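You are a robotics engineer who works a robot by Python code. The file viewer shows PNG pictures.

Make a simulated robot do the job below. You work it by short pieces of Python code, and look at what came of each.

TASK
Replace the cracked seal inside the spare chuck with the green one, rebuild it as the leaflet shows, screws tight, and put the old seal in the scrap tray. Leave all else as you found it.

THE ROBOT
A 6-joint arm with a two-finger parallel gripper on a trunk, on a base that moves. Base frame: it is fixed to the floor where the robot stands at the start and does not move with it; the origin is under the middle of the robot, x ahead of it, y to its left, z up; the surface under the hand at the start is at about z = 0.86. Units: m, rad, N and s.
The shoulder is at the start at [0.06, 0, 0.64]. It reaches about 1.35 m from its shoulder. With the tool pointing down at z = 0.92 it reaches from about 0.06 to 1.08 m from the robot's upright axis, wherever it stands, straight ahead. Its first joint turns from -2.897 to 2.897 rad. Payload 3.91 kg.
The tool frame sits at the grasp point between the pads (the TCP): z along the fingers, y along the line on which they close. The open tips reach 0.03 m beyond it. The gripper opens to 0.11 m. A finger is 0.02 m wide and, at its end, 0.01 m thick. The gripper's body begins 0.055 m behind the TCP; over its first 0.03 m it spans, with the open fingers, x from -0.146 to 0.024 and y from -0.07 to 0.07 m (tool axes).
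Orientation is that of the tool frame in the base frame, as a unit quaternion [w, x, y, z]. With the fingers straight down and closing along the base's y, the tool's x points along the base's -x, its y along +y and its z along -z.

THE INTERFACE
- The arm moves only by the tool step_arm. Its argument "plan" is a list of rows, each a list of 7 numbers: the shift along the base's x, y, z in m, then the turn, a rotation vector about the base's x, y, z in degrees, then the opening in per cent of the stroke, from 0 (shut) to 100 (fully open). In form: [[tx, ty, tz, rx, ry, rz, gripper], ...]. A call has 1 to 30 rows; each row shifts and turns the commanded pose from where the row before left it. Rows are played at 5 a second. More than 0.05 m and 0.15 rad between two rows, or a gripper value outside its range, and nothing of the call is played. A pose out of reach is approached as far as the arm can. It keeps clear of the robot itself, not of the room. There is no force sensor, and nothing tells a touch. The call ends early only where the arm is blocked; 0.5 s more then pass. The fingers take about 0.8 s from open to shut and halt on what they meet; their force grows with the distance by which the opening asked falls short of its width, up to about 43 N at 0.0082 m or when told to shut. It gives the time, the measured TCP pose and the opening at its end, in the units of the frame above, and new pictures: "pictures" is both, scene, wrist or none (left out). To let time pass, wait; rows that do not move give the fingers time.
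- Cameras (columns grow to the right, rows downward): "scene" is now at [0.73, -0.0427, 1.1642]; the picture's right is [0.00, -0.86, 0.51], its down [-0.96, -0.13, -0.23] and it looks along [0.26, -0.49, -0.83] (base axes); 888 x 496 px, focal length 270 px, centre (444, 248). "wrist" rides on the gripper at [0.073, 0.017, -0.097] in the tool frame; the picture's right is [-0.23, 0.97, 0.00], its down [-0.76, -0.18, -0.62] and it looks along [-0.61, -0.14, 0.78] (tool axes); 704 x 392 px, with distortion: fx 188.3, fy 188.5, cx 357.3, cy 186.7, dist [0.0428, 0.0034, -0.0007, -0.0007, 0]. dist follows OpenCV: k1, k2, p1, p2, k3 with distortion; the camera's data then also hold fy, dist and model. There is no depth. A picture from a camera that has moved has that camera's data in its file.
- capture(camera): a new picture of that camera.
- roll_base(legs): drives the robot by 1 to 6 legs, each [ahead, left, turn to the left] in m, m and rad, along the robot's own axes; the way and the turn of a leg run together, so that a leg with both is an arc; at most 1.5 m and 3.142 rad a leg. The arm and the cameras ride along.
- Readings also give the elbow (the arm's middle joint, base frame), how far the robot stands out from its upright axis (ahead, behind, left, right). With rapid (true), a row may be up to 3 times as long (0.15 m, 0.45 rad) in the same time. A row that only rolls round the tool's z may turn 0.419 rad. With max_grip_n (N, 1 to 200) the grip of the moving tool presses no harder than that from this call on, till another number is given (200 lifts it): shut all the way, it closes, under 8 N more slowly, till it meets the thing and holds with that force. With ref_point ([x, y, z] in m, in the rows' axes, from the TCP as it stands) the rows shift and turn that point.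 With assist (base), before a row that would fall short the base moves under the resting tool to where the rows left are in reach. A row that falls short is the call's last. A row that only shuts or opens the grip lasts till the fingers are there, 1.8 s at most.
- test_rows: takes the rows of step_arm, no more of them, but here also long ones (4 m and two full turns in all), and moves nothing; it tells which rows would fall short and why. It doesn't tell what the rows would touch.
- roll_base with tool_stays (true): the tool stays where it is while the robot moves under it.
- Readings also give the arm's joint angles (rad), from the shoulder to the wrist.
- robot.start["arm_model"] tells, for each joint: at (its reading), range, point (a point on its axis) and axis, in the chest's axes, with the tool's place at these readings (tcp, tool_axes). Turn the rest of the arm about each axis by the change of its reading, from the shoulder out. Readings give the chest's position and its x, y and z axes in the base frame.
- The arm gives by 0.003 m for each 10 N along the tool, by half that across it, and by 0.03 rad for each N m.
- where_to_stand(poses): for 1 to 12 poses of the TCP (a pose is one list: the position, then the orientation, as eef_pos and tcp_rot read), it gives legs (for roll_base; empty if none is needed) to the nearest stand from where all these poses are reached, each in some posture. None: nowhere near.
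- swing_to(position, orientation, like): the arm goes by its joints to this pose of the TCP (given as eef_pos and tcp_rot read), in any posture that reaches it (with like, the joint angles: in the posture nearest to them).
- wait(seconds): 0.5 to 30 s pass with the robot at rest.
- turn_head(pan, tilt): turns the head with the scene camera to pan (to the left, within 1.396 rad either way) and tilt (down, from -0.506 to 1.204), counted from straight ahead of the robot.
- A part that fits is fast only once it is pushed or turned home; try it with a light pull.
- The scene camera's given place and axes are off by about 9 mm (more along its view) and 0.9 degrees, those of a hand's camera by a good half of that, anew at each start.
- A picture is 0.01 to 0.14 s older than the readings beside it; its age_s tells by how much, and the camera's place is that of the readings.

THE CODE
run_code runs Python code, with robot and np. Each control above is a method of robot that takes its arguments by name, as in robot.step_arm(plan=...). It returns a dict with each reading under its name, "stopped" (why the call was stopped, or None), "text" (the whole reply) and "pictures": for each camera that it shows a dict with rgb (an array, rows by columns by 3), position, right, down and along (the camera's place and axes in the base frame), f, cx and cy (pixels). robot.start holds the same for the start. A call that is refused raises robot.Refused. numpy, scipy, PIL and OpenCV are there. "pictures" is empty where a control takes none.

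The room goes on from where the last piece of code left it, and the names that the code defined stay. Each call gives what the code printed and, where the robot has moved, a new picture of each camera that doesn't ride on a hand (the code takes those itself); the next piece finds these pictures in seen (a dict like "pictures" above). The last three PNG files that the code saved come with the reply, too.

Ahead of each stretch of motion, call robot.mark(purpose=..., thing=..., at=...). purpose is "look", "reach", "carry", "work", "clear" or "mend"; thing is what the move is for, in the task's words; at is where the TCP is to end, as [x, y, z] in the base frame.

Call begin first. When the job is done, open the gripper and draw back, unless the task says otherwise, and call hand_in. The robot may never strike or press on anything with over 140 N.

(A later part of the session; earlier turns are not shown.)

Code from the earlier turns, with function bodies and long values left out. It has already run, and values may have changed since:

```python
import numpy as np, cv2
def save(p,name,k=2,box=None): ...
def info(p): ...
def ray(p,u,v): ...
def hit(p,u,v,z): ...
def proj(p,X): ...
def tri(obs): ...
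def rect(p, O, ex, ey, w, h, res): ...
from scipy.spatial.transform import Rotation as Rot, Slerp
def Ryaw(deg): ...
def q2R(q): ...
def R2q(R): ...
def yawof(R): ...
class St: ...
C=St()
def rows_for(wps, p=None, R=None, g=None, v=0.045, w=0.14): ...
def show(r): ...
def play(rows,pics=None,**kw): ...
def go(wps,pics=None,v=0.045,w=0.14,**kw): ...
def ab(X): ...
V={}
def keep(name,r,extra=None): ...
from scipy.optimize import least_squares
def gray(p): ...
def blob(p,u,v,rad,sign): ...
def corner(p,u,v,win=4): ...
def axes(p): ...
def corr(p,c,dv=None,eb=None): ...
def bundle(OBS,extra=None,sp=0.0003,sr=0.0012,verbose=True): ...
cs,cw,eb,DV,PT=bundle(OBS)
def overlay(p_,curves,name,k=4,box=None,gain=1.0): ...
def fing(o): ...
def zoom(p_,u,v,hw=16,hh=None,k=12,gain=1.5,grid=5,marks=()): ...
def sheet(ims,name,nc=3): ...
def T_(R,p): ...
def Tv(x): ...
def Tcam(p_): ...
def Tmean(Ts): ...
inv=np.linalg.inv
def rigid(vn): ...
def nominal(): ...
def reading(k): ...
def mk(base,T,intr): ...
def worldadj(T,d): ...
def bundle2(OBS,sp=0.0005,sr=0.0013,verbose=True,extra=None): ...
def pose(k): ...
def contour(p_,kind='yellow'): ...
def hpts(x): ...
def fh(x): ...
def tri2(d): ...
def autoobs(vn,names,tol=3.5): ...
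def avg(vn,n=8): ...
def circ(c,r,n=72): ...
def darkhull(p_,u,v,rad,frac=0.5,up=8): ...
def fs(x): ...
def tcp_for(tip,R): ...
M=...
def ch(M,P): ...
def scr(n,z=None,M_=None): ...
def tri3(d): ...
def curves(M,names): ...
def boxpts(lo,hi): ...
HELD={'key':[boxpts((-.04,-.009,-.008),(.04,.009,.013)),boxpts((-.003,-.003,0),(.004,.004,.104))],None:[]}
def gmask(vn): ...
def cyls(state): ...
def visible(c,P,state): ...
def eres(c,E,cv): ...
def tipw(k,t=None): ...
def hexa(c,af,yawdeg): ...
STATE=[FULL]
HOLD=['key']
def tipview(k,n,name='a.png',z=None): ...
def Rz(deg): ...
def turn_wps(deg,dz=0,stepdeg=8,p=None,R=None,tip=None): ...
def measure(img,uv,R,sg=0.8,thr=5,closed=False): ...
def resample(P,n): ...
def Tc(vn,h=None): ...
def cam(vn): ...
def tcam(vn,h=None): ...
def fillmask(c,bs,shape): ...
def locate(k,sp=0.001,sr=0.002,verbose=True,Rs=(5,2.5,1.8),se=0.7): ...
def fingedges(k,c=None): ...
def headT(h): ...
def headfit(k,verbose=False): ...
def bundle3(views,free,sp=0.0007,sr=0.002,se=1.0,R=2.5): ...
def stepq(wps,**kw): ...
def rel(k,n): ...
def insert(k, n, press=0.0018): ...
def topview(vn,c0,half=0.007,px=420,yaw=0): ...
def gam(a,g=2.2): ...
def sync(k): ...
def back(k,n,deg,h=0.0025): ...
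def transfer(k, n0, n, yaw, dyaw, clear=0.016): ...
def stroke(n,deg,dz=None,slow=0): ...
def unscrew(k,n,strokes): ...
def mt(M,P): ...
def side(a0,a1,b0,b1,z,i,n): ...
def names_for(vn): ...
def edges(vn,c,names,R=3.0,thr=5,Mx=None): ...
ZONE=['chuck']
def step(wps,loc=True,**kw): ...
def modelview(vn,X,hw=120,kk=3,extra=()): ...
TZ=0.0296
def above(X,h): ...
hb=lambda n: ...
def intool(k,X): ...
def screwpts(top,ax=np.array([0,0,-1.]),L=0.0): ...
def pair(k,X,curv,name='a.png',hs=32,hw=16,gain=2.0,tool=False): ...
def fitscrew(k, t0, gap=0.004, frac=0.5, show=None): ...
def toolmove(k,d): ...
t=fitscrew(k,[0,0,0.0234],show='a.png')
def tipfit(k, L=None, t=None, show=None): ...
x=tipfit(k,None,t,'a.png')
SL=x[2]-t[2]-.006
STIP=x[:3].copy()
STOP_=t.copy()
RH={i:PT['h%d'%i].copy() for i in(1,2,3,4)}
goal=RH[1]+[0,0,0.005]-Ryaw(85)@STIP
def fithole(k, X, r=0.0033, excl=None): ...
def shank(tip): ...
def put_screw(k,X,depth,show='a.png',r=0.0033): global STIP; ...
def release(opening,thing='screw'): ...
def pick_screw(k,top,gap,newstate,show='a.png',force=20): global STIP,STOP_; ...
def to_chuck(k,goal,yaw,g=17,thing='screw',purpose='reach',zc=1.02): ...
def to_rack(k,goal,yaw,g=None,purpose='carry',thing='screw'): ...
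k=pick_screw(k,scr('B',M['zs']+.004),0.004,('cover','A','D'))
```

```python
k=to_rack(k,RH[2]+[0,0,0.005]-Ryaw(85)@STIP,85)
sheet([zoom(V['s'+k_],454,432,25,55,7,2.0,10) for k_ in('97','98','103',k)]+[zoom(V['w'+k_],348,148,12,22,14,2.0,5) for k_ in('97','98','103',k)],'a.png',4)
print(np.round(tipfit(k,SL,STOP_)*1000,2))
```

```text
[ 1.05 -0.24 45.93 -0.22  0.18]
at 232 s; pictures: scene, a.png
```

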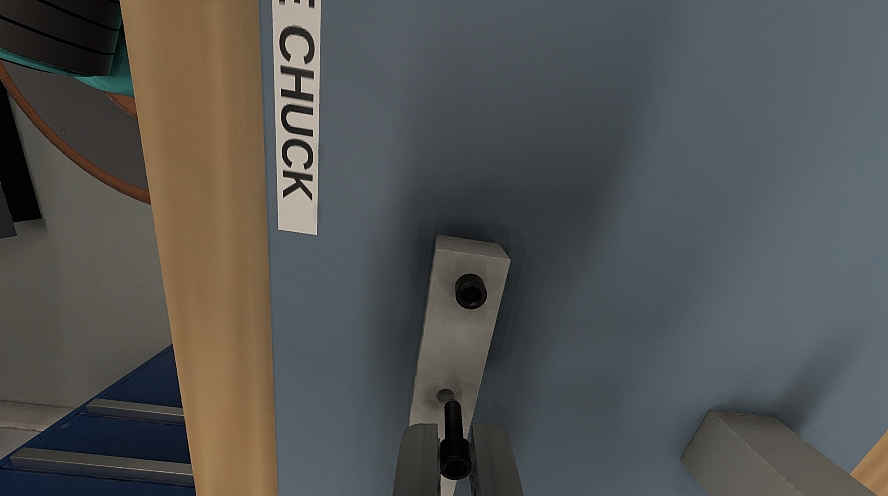

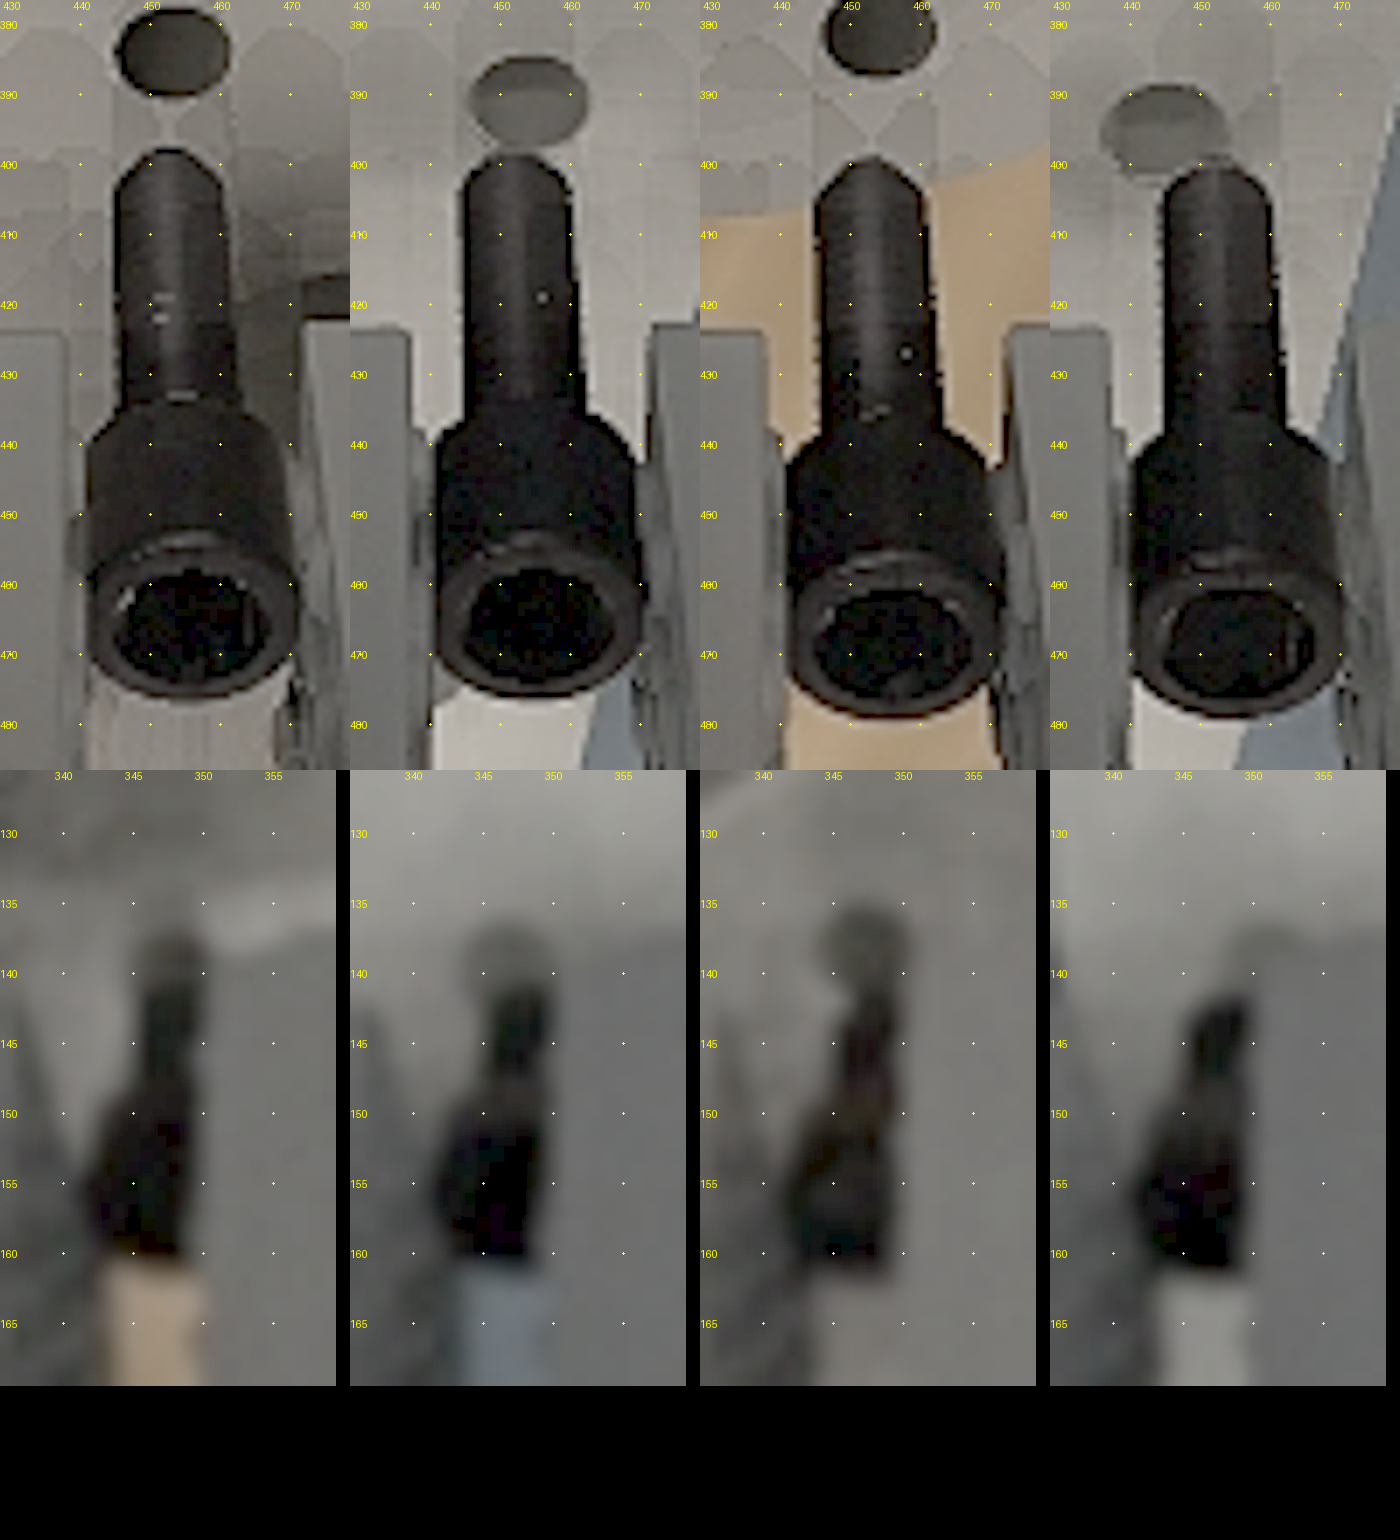

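```python
def heldfit(k,t0=(0,0,0.0236),L=None,show=None,st=0.015):
    cams={c_:tcam(c_+k) for c_ in 'sw'}; x0=np.array([t0[0],0,t0[2],0,0,L or .0155]); x=x0.copy()
    def parts(x):
        ax=np.array([x[3],x[4],1.]); t=x[:3]; tip=t+ax*(.006+x[5])
        return [np.vstack([circ(t,.0044,30),circ(t+ax*.0005,.0048,30),circ(t+ax*.006,.0048,30)]),np.vstack([circ(tip,.0019,24),circ(tip-ax*.0011,.00285,24),circ(t+ax*.008,.00285,24)])],tip
    for R in(4,2.5,1.5):
        E=[]
        for c_,c in cams.items():
            for j,P in enumerate(parts(x)[0]):
                uv=proj(c,P); hull=cv2.convexHull(uv.astype(np.float32))[:,0]; hull=resample(np.vstack([hull,hull[:1]]),60 if c_=='s' else 30)
                I,U,nn=measure(V[c_+k]['rgb'],hull,R if c_=='s' else min(R,2),0.8 if c_=='s' else .4,3); nn=nn*np.sign(((U-uv.mean(0))*nn).sum(1))[:,None]
                if c_=='s': ok=((nn[:,1]>0.45)|((nn[:,1]<-.3)&(np.abs(nn[:,0])>.6))) if j==0 else U[:,1]<proj(c,x[:3]+[0,0,.0105])[1]
                else: ok=((nn[:,1]>0.6)&(nn[:,0]<0.2)) if j==0 else (nn[:,1]<-.8)
                E.append((c,j,U[ok],nn[ok],0.0 if c_=='s' else 0.35))
        def f(x):
            P=parts(x)[0]
            return np.concatenate([((proj(c,P[j])@nn.T).max(0)-(U*nn).sum(1)-b)/(.6 if b==0 else .5) for c,j,U,nn,b in E if len(U)]+[(x-x0)/[.002,.0005,.002,st,.01,.00002 if L else .003]])
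        x=least_squares(f,x,loss='cauchy',x_scale=[.001]*3+[.02,.02,.001]).x
    P,tip=parts(x)
    if show: pair(k,x[:3]+[0,0,.01],P,show,50,18,tool=True)
    return x,tip
for k_ in('97','98','103',k): x,tip=heldfit(k_,st=.003); print(k_,np.round(x*1000,2),np.round(tip*1000,2))
```

```text
97 [-0.54  0.04 23.55  0.73  0.42 15.84] [-0.53  0.05 45.39]
98 [-5.900e-01 -1.000e-02  2.352e+01  8.300e-01  1.150e+00  1.557e+01] [-5.700e-01  1.000e-02  4.508e+01]
103 [-8.500e-01  0.000e+00  2.265e+01 -2.000e-02  1.700e+00  1.573e+01] [-8.500e-01  4.000e-02  4.439e+01]
104 [-0.76  0.03 22.71  0.48 -3.15 15.52] [-7.500e-01 -4.000e-02  4.423e+01]
at 232 s; pictures: none, as the robot has not moved
```

```python
SL=0.0157
def put_screw(k,X,depth,show='a.png',r=0.0033):
    global STIP,STOP_
    x,STIP=heldfit(k,STOP_,SL); STOP_=x[:3]; STIP=STIP+[0.0002,0,0]
    for it in range(3):
        H=fithole(k,X,r,shank(STIP)); e=tipw(k,STIP)-H; print('  tip',np.round(STIP*1000,2),'hole-model',np.round((H-X)[:2]*1000,2),'tip-hole',np.round(e*1000,2))
        if np.hypot(*e[:2])<(0.0007 if e[2]>0.003 else 0.001): break
        sync(k); k=stepq([(C.p-e*[.9,.9,1]+[0,0,0.0018],None,None),(None,None,None)])
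    sync(k); lat=-np.array([e[0],e[1],0])*0.8
    k=stepq([(C.p+lat+[0,0,min(0,0.001-e[2])],None,None),(C.p+lat+[0,0,-0.003-e[2]],None,None,0.004),(C.p+lat+[0,0,-depth-e[2]],None,None,0.005),(None,None,None)])
    e=tipw(k,STIP)-H; t=fitscrew(k,STOP_,0); lag=pose(k)[2,3]-C.p[2]; print(' ',k,'in',np.round(e*1000,2),'lag %.2f'%(lag*1000),'head in hand',np.round(t*1000,2),np.round(STOP_*1000,2))
    pair(k,STOP_+[0,0,.008],[circ(STOP_,.0047,30)],show,40,20,tool=True)
    return k,(lag<0.002 and np.linalg.norm(t-STOP_)<0.0015)
def pick_screw(k,top,gap,newstate,show='a.png',force=20):
    global STOP_,STIP
    t=fitscrew(k,intool(k,top),gap); print('  seen',np.round(t*1000,2),'vs model',np.round((t-intool(k,top))*1000,2)); sync(k)
    zt=0.0240 if gap else 0.0246
    k=stepq([(toolmove(k,t-[0,0,zt]),None,15,0.007),(None,None,None)]); t=fitscrew(k,[0,0,zt],gap,show=show); print('  round it',np.round(t*1000,2))
    if not(abs(t[1])<0.0011 and abs(t[0])<0.002 and abs(t[2]-zt)<0.0009):
        sync(k); k=stepq([(toolmove(k,(t-[0,0,zt])*.9),None,None),(None,None,None)]); t=fitscrew(k,[0,0,zt],gap,show=show); print('  trimmed',np.round(t*1000,2))
        assert abs(t[1])<0.0013 and abs(t[0])<0.002 and abs(t[2]-zt)<0.001
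    go([(None,None,0)],max_grip_n=force); HOLD[0]='screw'; STATE[0]=newstate; STOP_=np.array([t[0],0,t[2]])
    robot.mark(purpose='carry',thing='screw',at=(C.p+[0,0,0.02]).tolist())
    k=stepq([(C.p+[0,0,0.004],None,None,0.004),(C.p+[0,0,0.021],None,None,0.009)]); x,STIP=heldfit(k,STOP_,SL,show); STOP_=x[:3]
    print(' ',k,'lifted',np.round(x*1000,2),'open',C.last['opening'],'lag %.2f'%((pose(k)[2,3]-C.p[2])*1000)); sync(k); return k
STOP_=np.array([-0.0008,0,0.0227])
k,ok=put_screw(k,RH[2],0.0135); print(ok)
```

```text
tip [-0.46 -0.05 44.35] hole-model [ 0.07 -0.17] tip-hole [2.6  0.45 4.55]
  tip [-0.46 -0.05 44.35] hole-model [ 0.08 -0.15] tip-hole [-1.21  0.12  2.24]
  tip [-0.46 -0.05 44.35] hole-model [ 0.14 -0.16] tip-hole [-1.29  0.05  2.18]
  108 in [  0.94  -0.58 -13.1 ] lag 1.65 head in hand [-0.91  0.17 22.82] [-0.86  0.04 22.65]
True
at 235 s; pictures: scene, a.png
```

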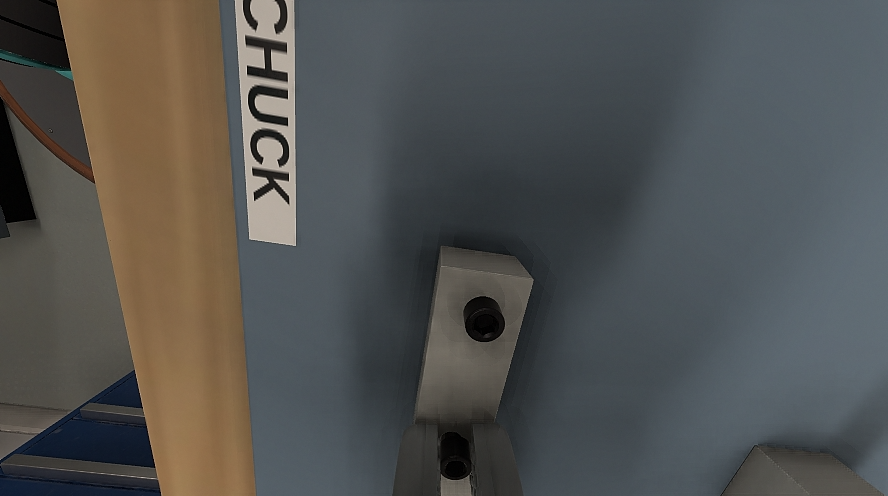

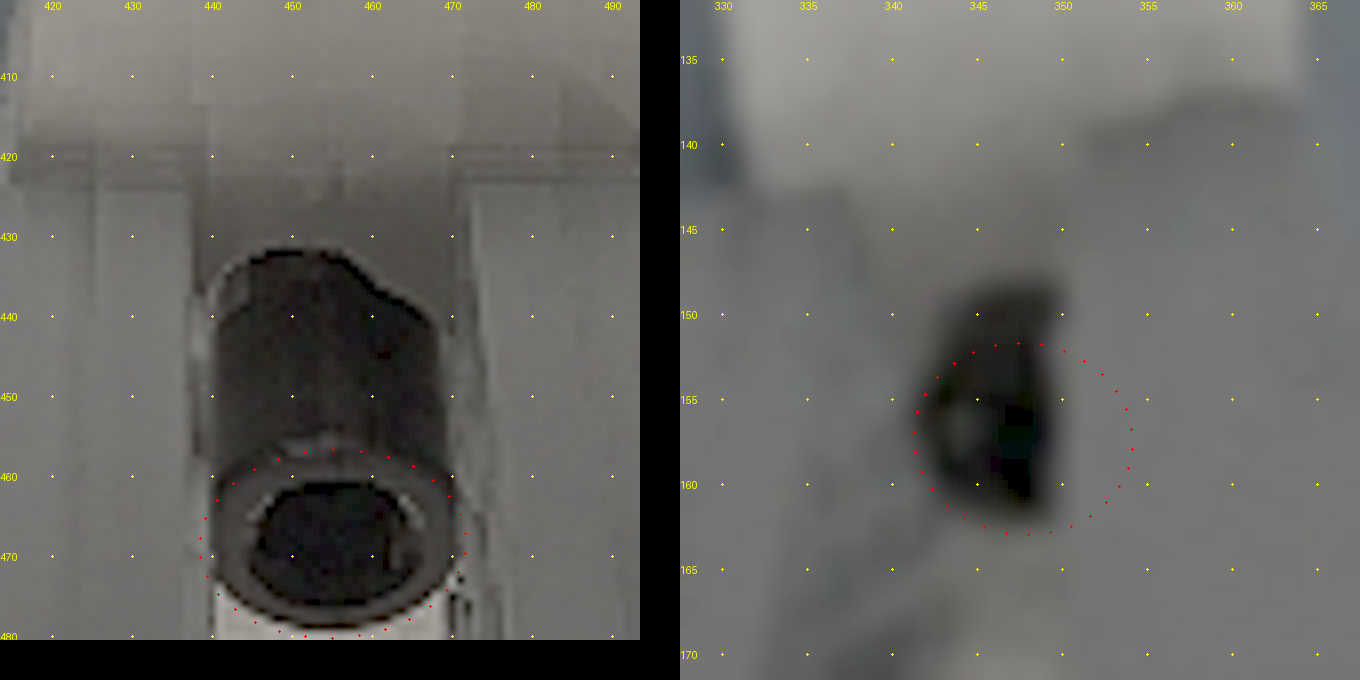

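```python
release(16)
k=to_chuck(k,above(hb('A'),0.012),46)
k=pick_screw(k,scr('A',M['zs']+.004),0.004,('cover','D'),'b.png')
assert C.last['opening']>0.007
k=to_rack(k,RH[3]+[0,0,0.005]-Ryaw(55)@STIP,55)
k,ok=put_screw(k,RH[3],0.0135); print(ok)
```

```text
seen [1.000e-02 1.450e+00 3.502e+01] vs model [ 0.48  0.3  -0.51]
  round it [ 1.09 -0.62 24.11]
t 240.3 pos [0.9145, -0.1778, 0.9771] err [0.7 1.  1.7] yaw 45.90 zax [ 3.0e-04  4.5e-03 -1.0e+00] open 0.009 q [0.377, 0.374, 0.0, 1.264, 0.003, 1.504, -1.588] stopped None
  111 lifted [ 6.500e-01 -1.000e-02  2.452e+01 -1.970e+00  3.300e-01  1.570e+01] open 0.0088 lag -0.18
  tip [ 1.05  0.05 46.16] hole-model [0.15 0.24] tip-hole [1.22 1.48 4.45]
  tip [ 1.05  0.05 46.16] hole-model [0.18 0.28] tip-hole [-0.32 -0.15  2.52]
  114 in [ -0.98  -0.92 -14.61] lag -1.11 head in hand [ 0.68  0.   24.77] [5.900e-01 1.000e-02 2.446e+01]
True
at 246 s; pictures: scene, b.png, a.png
```

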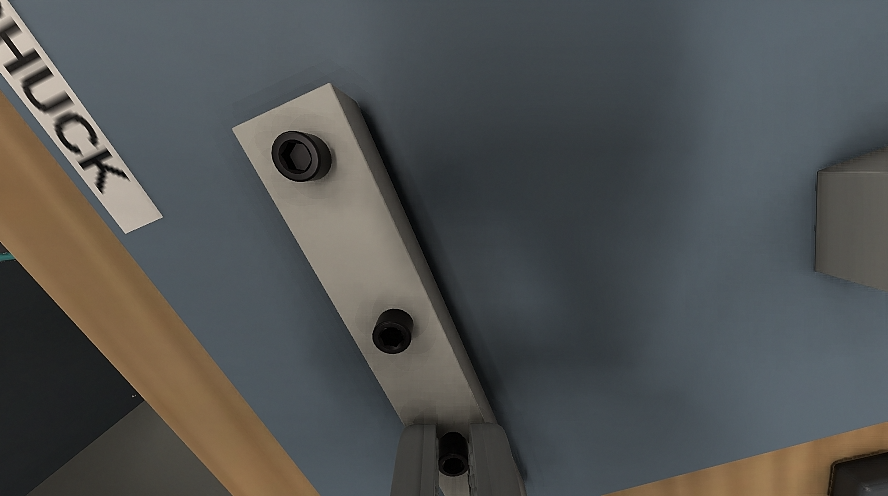

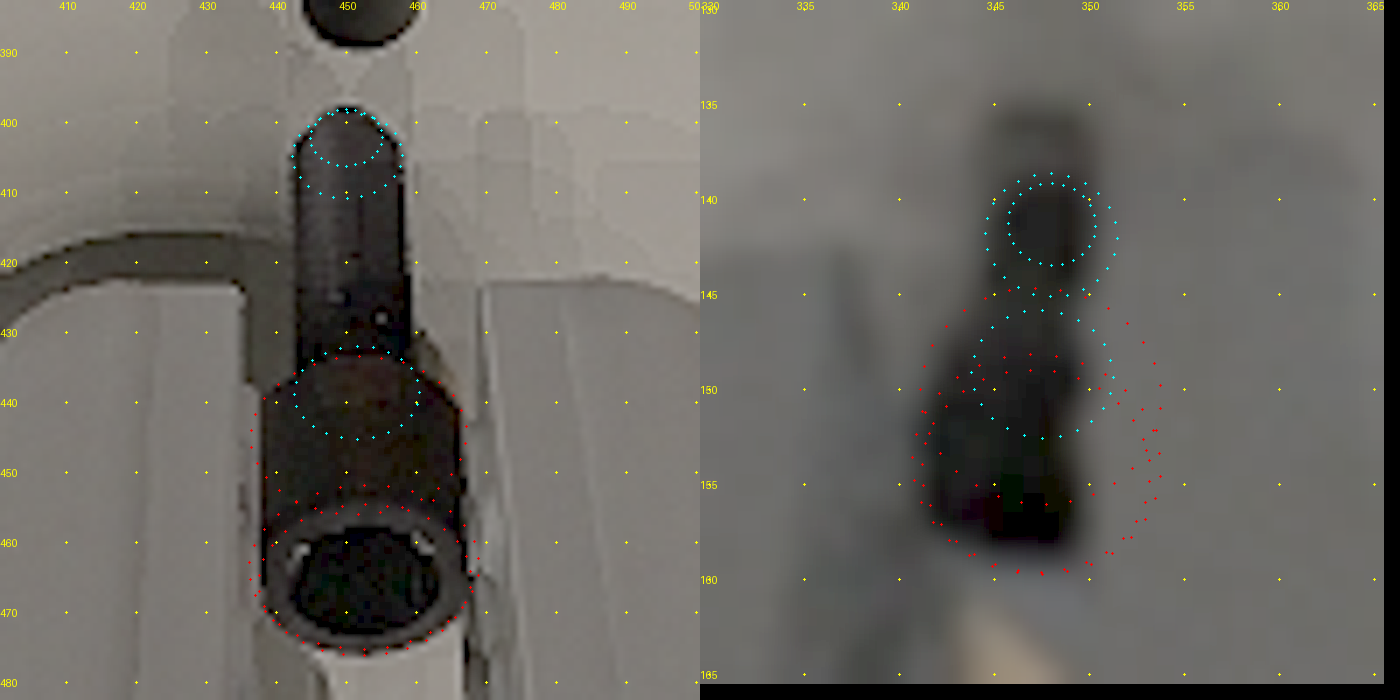

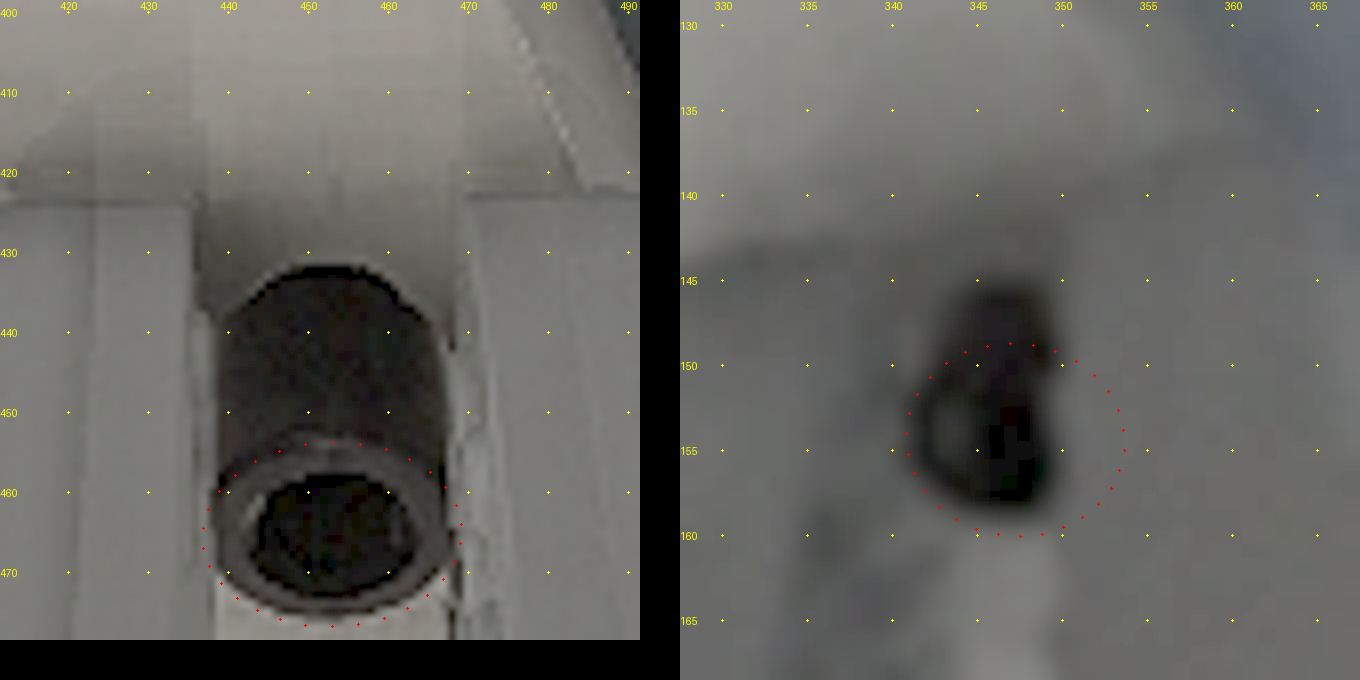

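```python
release(16)
k=to_chuck(k,above(hb('D'),0.012),46)
k=pick_screw(k,scr('D',M['zs']+.004),0.004,('cover',),'b.png'); KD=k
assert C.last['opening']>0.007
k=to_rack(k,RH[4]+[0,0,0.005]-Ryaw(55)@STIP,55)
k,ok=put_screw(k,RH[4],0.0135); print(ok)
save(V['s'+KD],'c.png',2)
```

```text
seen [ 1.25 -1.39 35.93] vs model [ 0.25 -0.5  -0.08]
  round it [ 0.06  0.44 23.75]
t 252.0 pos [0.8511, -0.2128, 0.9745] err [ 0.5  0.1 -0.5] yaw 45.90 zax [-0.0031  0.0074 -1.    ] open 0.009 q [0.464, 0.342, 0.0, 1.311, 0.003, 1.492, -1.679] stopped None
  117 lifted [ 1.800e-01  2.000e-02  2.311e+01 -2.030e+00 -4.240e+00  1.570e+01] open 0.009 lag 0.22
  tip [6.300e-01 3.000e-02 4.483e+01] hole-model [0.21 0.48] tip-hole [-0.89 -1.36  4.  ]
  tip [6.300e-01 3.000e-02 4.483e+01] hole-model [0.24 0.53] tip-hole [-0.57 -0.62  1.59]
  120 in [  0.68   0.29 -11.95] lag 1.55 head in hand [ 0.37  0.   23.43] [ 2.600e-01 -2.000e-02  2.314e+01]
True
at 258 s; pictures: scene, b.png, a.png, c.png
```

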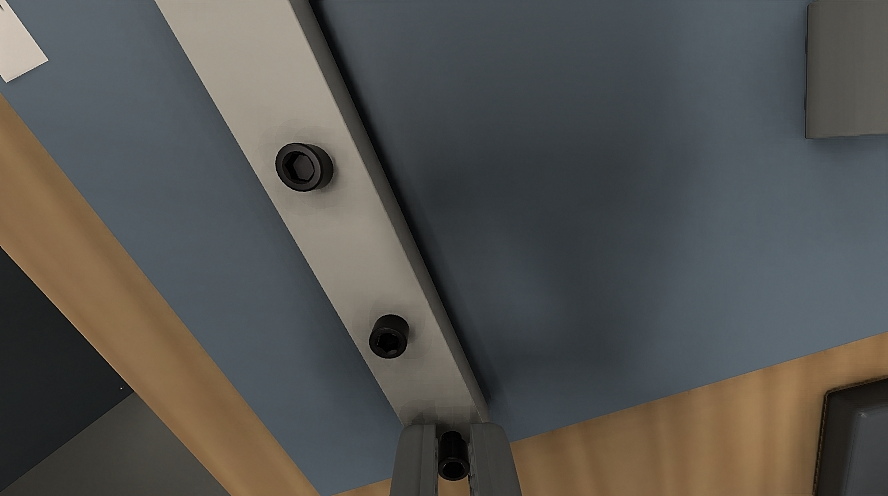

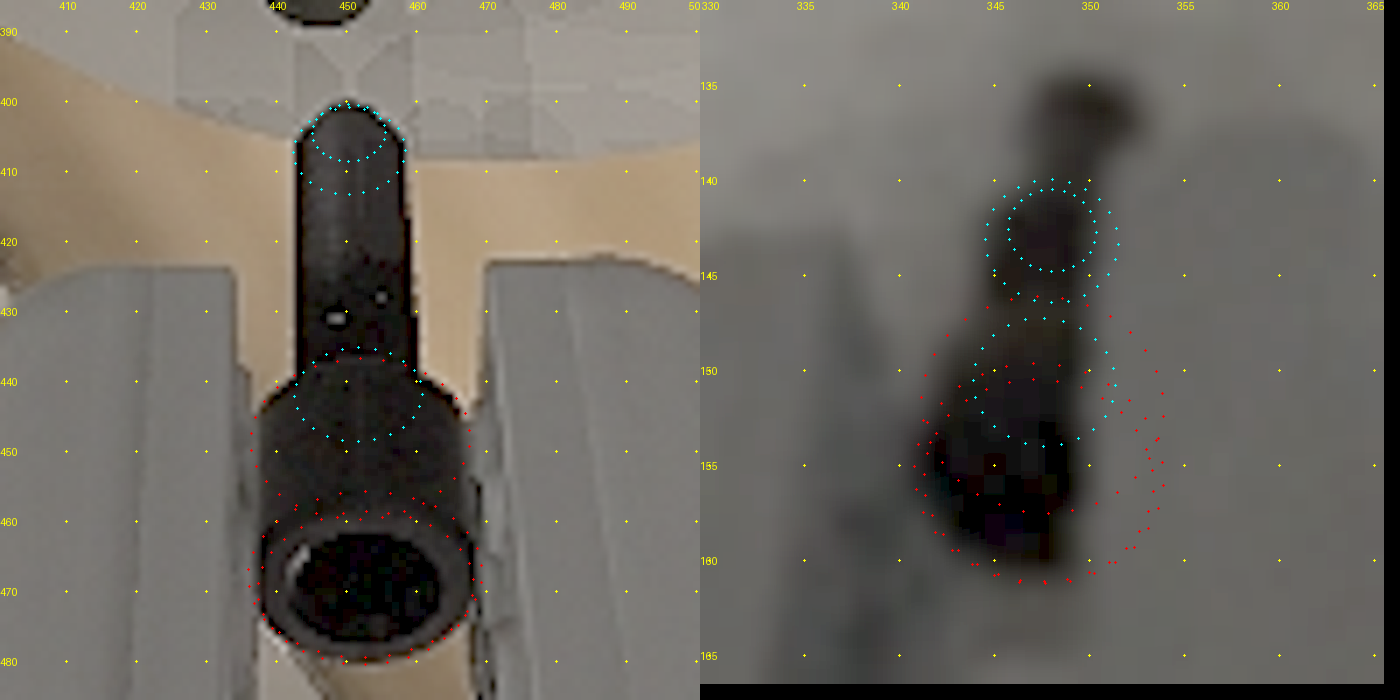

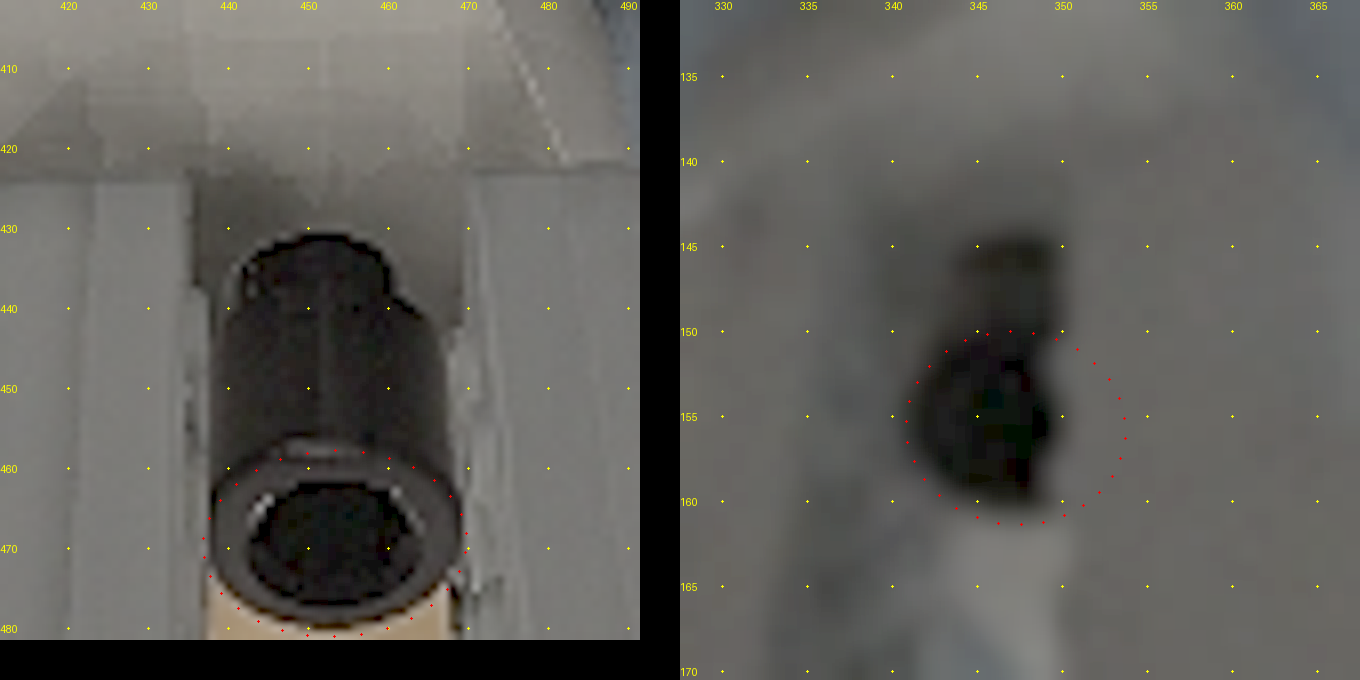

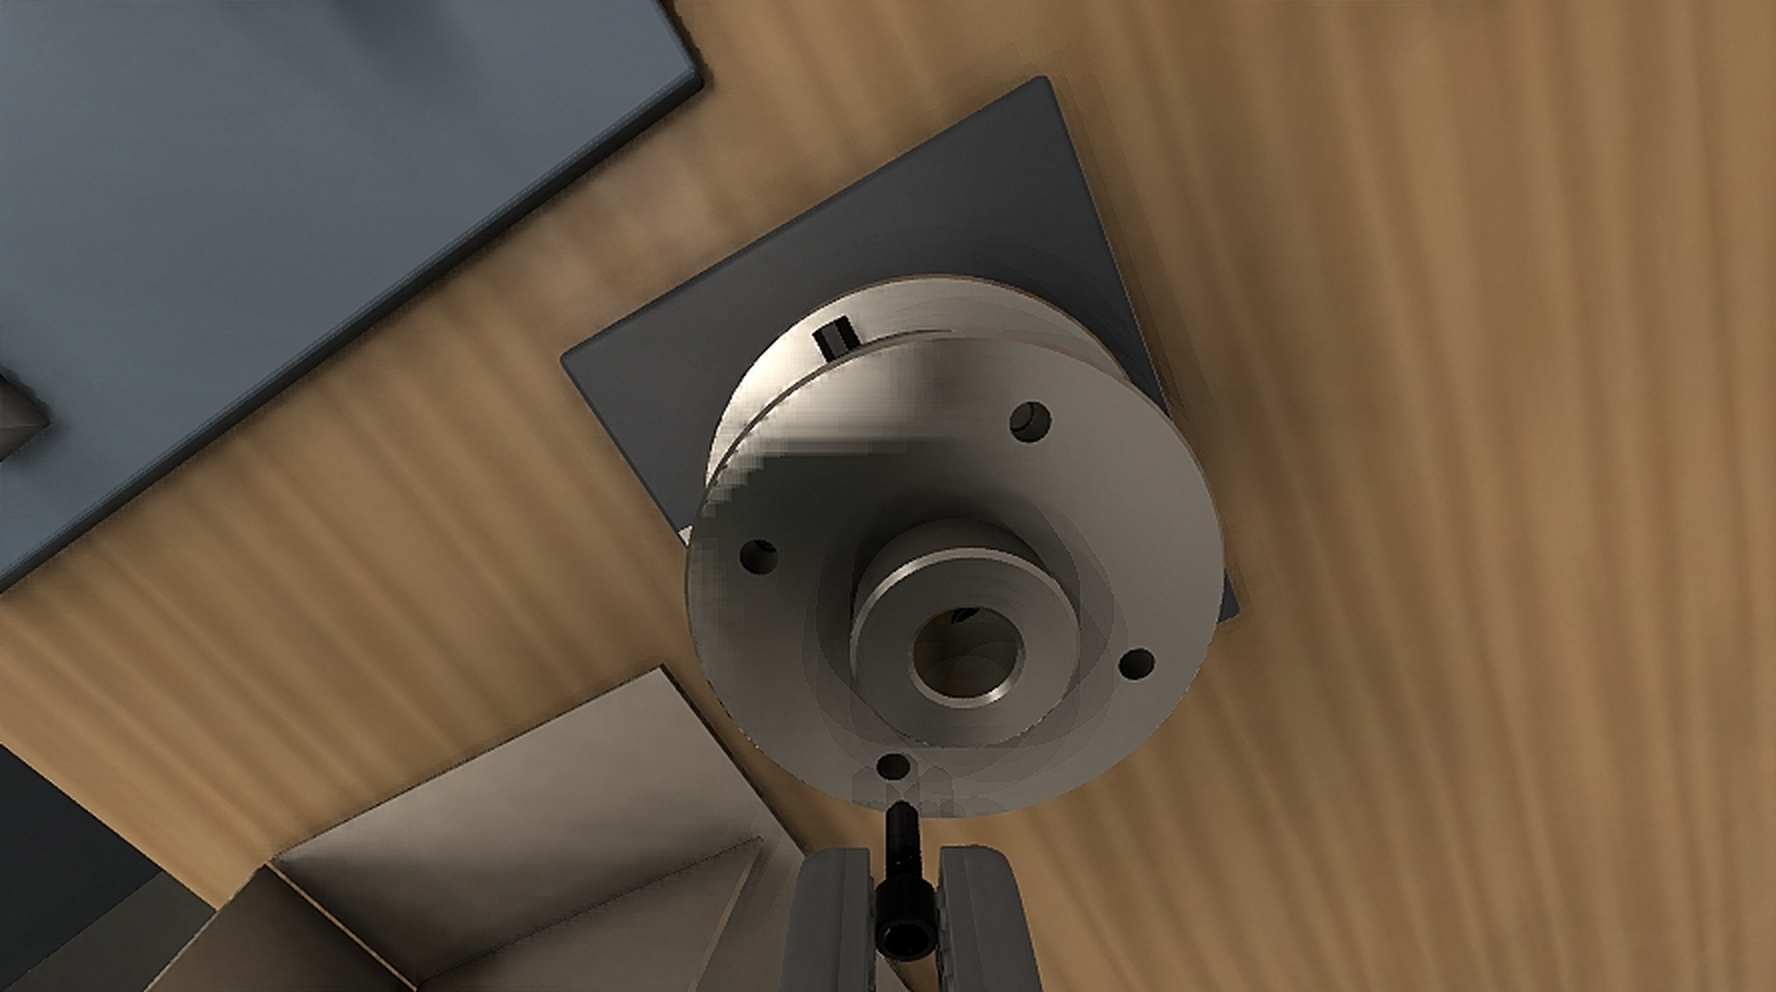

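```python
release(16)
CCx=lambda z: np.array([M['cx'],M['cy'],z]); YC=np.degrees(M['phi'])+90; print(YC)
sync(k); ZONE[0]='chuck'; goal=above(CCx(M['zc']),0.018); p=C.p
robot.mark(purpose='reach',thing='cover',at=goal.tolist())
k=step([(p+[0,0,0.025],None,18,0.025),([0.74,-0.005,0.99],None,30),([0.81,-0.05,1.02],Ryaw(64),42),([0.865,-0.14,1.015],Ryaw(YC),45),(goal+[0,0,0.008],None,45),(goal,None,45),(None,None,None)])
sheet([modelview('s'+k,CCx(0.925),150,3),modelview('w'+k,CCx(0.94),75,6)],'a.png'); print(np.round(intool(k,CCx(M['zb']))*1000,2))
```

```text
72.66428479494343
t 261.1 pos [0.8812, -0.1981, 0.9856] err [-1.4 -2.7 -3. ] yaw 72.02 zax [-3.0e-04  7.2e-03 -1.0e+00] open 0.0499 q [0.424, 0.358, 0.0, 1.267, 0.005, 1.517, -2.096] stopped None
pose 121 [ 0.8811 -0.198   0.9859] vs read [ 0.   0.4  0.   4.1 -3.5 -0.6] vs cmd [-1.5 -2.6 -2.7] [ 11.1  -2.9 -10.7] head [1. 0.] med 0.44 n 419
[-2.54 -0.65 31.49]
at 261 s; pictures: scene, a.png
```

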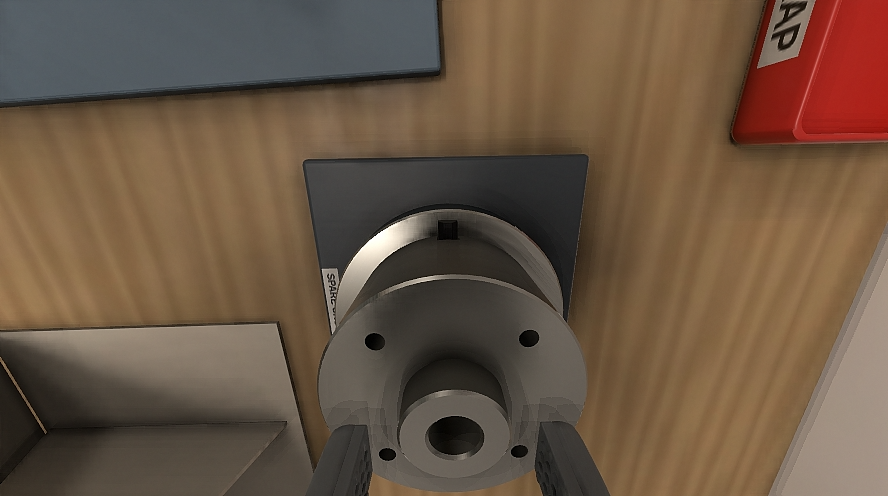

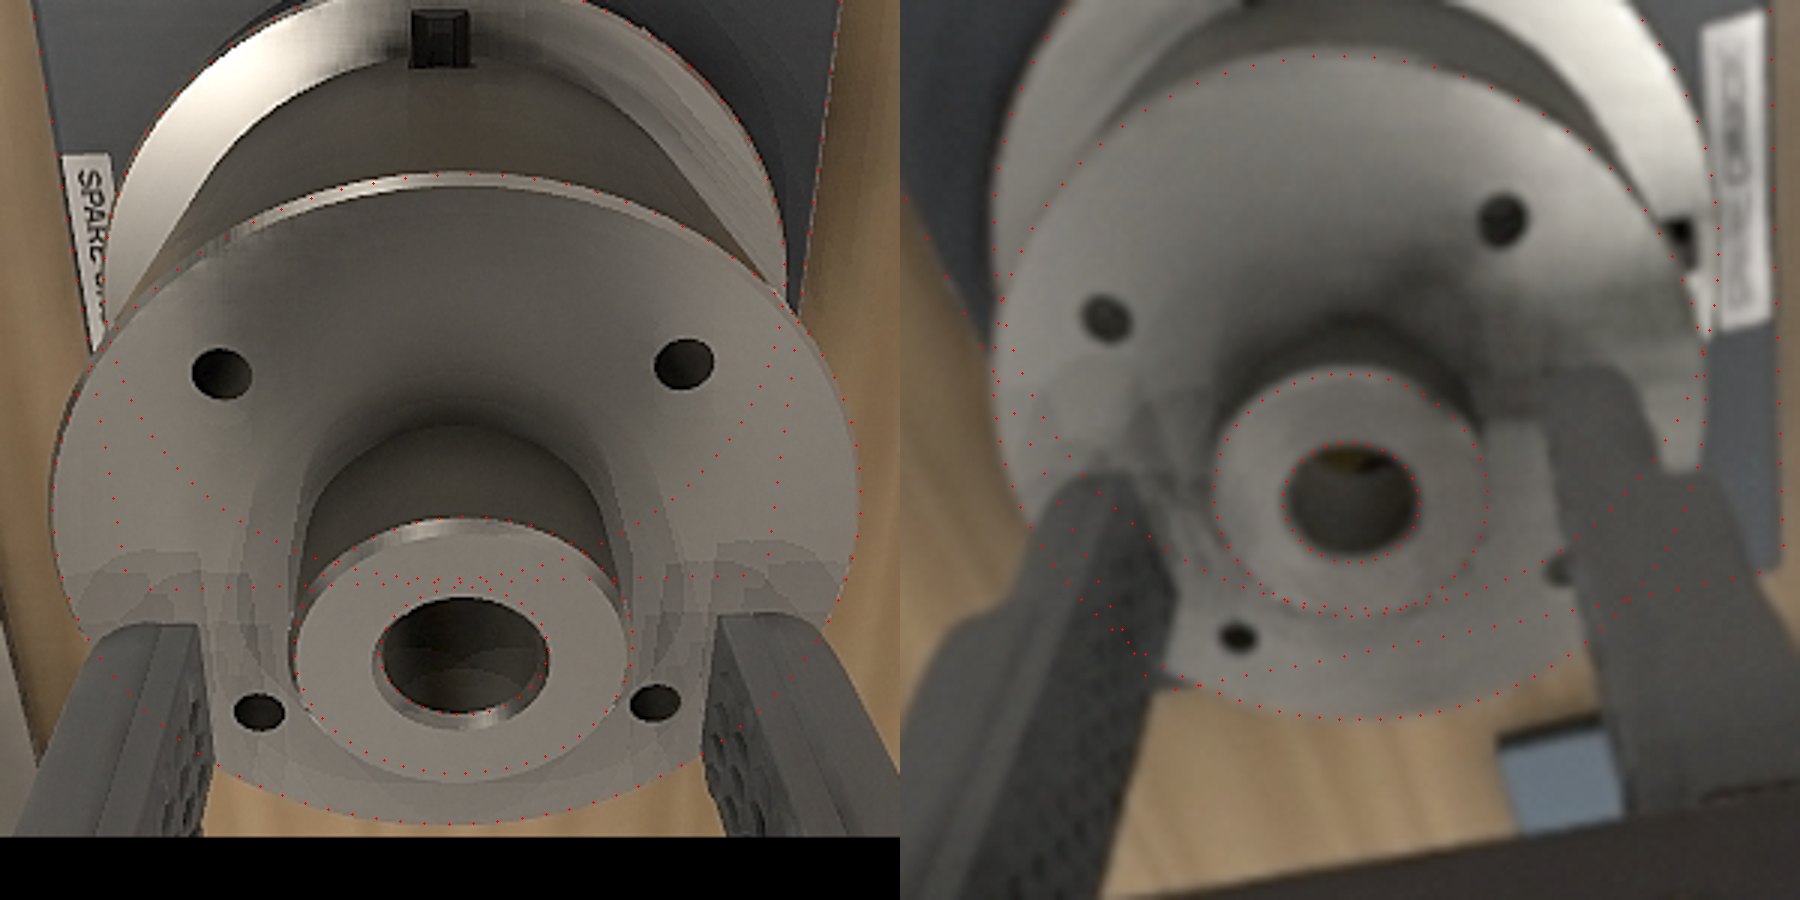

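```python
def covermodel(T):
    # T: the cover's frame (origin on the top face's centre, z up) -> curves
    cv=[circ([0.036*np.cos(a),0.036*np.sin(a),0],0.0033,20) for a in np.radians([45,135,225,315])]
    return [(T[:3,:3]@P.T).T+T[:3,3] for P in cv]
def fitrigid(k,T0,model,prior=(.002,.002,.002,.006,.006,.02),Rs=(5,2.5,1.5),show=None,masks=True,hs=150,hw=75,extra=()):
    # pose of a thing in the tool frame from its edges in both cameras
    cams={c_:tcam(c_+k) for c_ in 'sw'}; gm={c_:gmask(c_+k) for c_ in 'sw'}; x=np.zeros(6)
    for R in Rs:
        E=[]
        for c_,c in cams.items():
            for j,P in enumerate(model(T0@Tv(x))):
                uv=proj(c,P); I,U,nn=measure(V[c_+k]['rgb'],uv,R if c_=='s' else max(1.5,R*.5),0.8 if c_=='s' else .5,4)
                if len(I)==0: continue
                ok=gm[c_][uv[I,1].astype(int),uv[I,0].astype(int)]==0
                if ok.any(): E.append((c,j,I[ok],U[ok],nn[ok]))
        def f(x):
            P=model(T0@Tv(x)); return np.concatenate([((proj(c,P[j][I])-U)*nn).sum(1)/.5 for c,j,I,U,nn in E]+[x/prior])
        sol=least_squares(f,x,loss='cauchy' if R<4 else 'soft_l1',x_scale=[.001]*3+[.01]*3); x=sol.x
    T=T0@Tv(x); print('  fit',k,np.round(x*1000,1),'med %.2f n %d'%(np.median(np.abs(sol.fun))*.5,len(sol.fun)),'at',np.round(T[:3,3]*1000,2))
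    if show: pair(k,T[:3,3],[np.vstack(model(T))]+list(extra),show,hs,hw,1.4,tool=True)
    return T
TCOV=T_(Rz(np.degrees(M['phi'])),CCx(M['zc']))
T=fitrigid(k,inv(pose(k))@TCOV,covermodel)
C.R=Rz(-0.6)@C.R@Rot.from_rotvec([0,-0.004,0]).as_matrix(); sync(k)
robot.mark(purpose='reach',thing='cover',at=above(CCx(M['zc']),0.0013).tolist())
k=step([(toolmove(k,T[:3,3]-[0,0,TZ+0.0018]),Ryaw(YC),40,0.008),(None,None,None)])
T=fitrigid(k,inv(pose(k))@TCOV,covermodel,show='a.png'); print(np.round(T[:3,:3],4))
```

```text
fit 121 [-0.3 -0.3  0.6  5.7 -1.8  0.2] med 0.16 n 148 at [-2.07 -0.33 44.39]
t 262.3 pos [0.8815, -0.1943, 0.9744] err [-0.6  1.7  1.4] yaw 72.75 zax [-0.0052  0.0036 -1.    ] open 0.0441 q [0.419, 0.353, 0.0, 1.295, -0.002, 1.491, -2.103] stopped None
pose 122 [ 0.8818 -0.1951  0.9739] vs read [ 0.2  0.4 -0.   2.3 -4.  -0.5] vs cmd [-0.3  0.9  1. ] [4.1 0.6 1.5] head [1.  0.1] med 0.39 n 363
  fit 122 [-0.3 -0.4  0.8  0.7 -3.4  1.3] med 0.22 n 98 at [ 0.54 -0.58 32.17]
[[ 2.0e-04 -1.0e+00 -3.0e-03]
 [-1.0e+00 -2.0e-04  5.2e-03]
 [-5.2e-03  3.0e-03 -1.0e+00]]
at 262 s; pictures: scene, a.png
```

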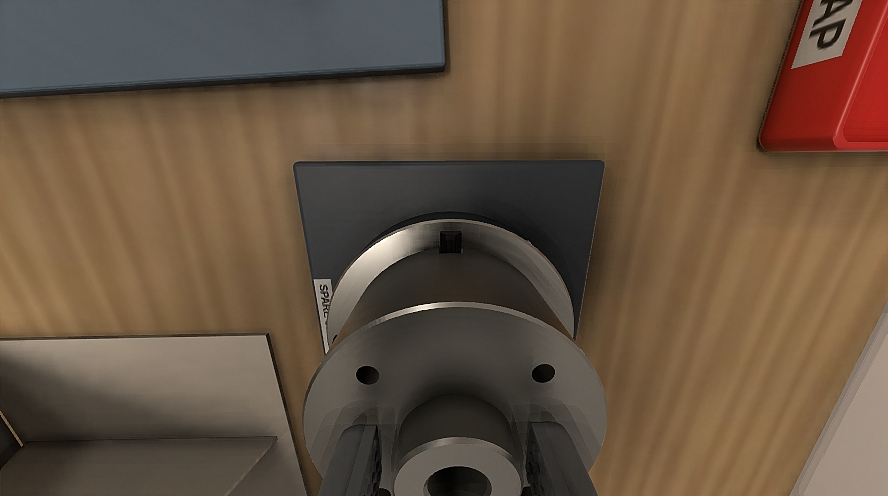

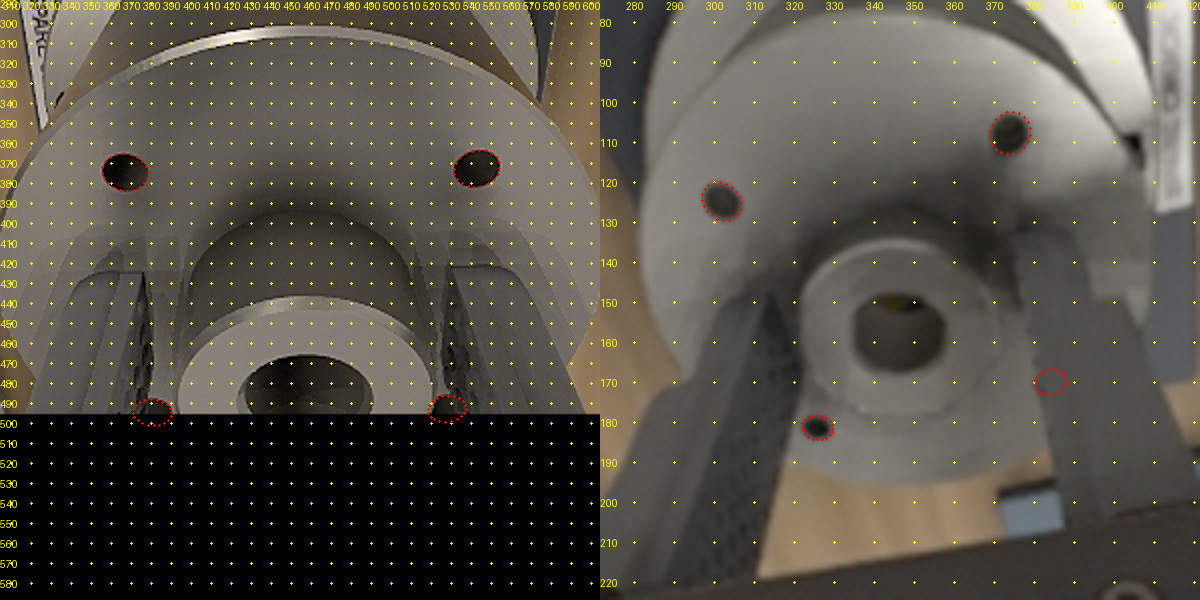

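```python
HELD['cover']=[np.vstack([circ([0,0,0.031],.049,16),circ([0,0,0.083],.049,16)])]; HELD['none']=[]
k=step([(toolmove(k,[0.0002,-0.0003,0.0008]),None,None),(None,None,0)],max_grip_n=200); KCOV0=k
T=fitrigid(k,T,covermodel); COVSEAT=pose(k)@T; print(np.round(COVSEAT[:3,3],4))
robot.mark(purpose='carry',thing='cover',at=(C.p+[0,0,0.06]).tolist()); STATE[0]=()
HOLD[0]='cover'; k=step([(C.p+[0,0,0.006],None,None,0.003),(C.p+[0,0,0.016],None,None,0.006)]); 
V['s'+k]['held']=V['w'+k]['held']=None; T=fitrigid(k,T,covermodel); save(V['s'+k],'a.png',3,(280,150,630,496))
```

```text
t 263.1 pos [0.8819, -0.1944, 0.9747] err [-0.4  1.9  2.5] yaw 72.75 zax [-2.8e-03  4.0e-04 -1.0e+00] open 0.0359 q [0.419, 0.354, 0.0, 1.295, 0.0, 1.491, -2.103] stopped None
pose 123 [ 0.8821 -0.1952  0.9743] vs read [ 0.5 -0.2 -0.1  2.7 -4.9 -1.2] vs cmd [-0.2  1.1  2.2] [ 3.4 -3.1  1. ] head [1.  0.1] med 0.46 n 355
  fit 123 [-0.5  0.  -0.3 -0.8  2.4  2. ] med 0.18 n 86 at [ 0.5  -0.06 32.52]
[ 0.8821 -0.1956  0.9418]
t 264.4 pos [0.883, -0.1954, 0.9906] err [0.7 0.9 2.4] yaw 72.75 zax [-0.0024  0.0032 -1.    ] open 0.0358 q [0.419, 0.354, 0.0, 1.264, 0.0, 1.522, -2.101] stopped None
pose 124 [ 0.882  -0.1942  0.9906] vs read [ -0.9   1.1   0.2  -2.3 -11.3  -0.6] vs cmd [-0.3  2.   2.4] [ 0.2 -9.1  1.5] head [1.  0.1] med 0.25 n 178
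  fit 124 [-0.  -0.  -0.   0.6  1.6 -1.3] med 0.12 n 83 at [ 0.53 -0.04 32.55]
at 264 s; pictures: scene, a.png
```

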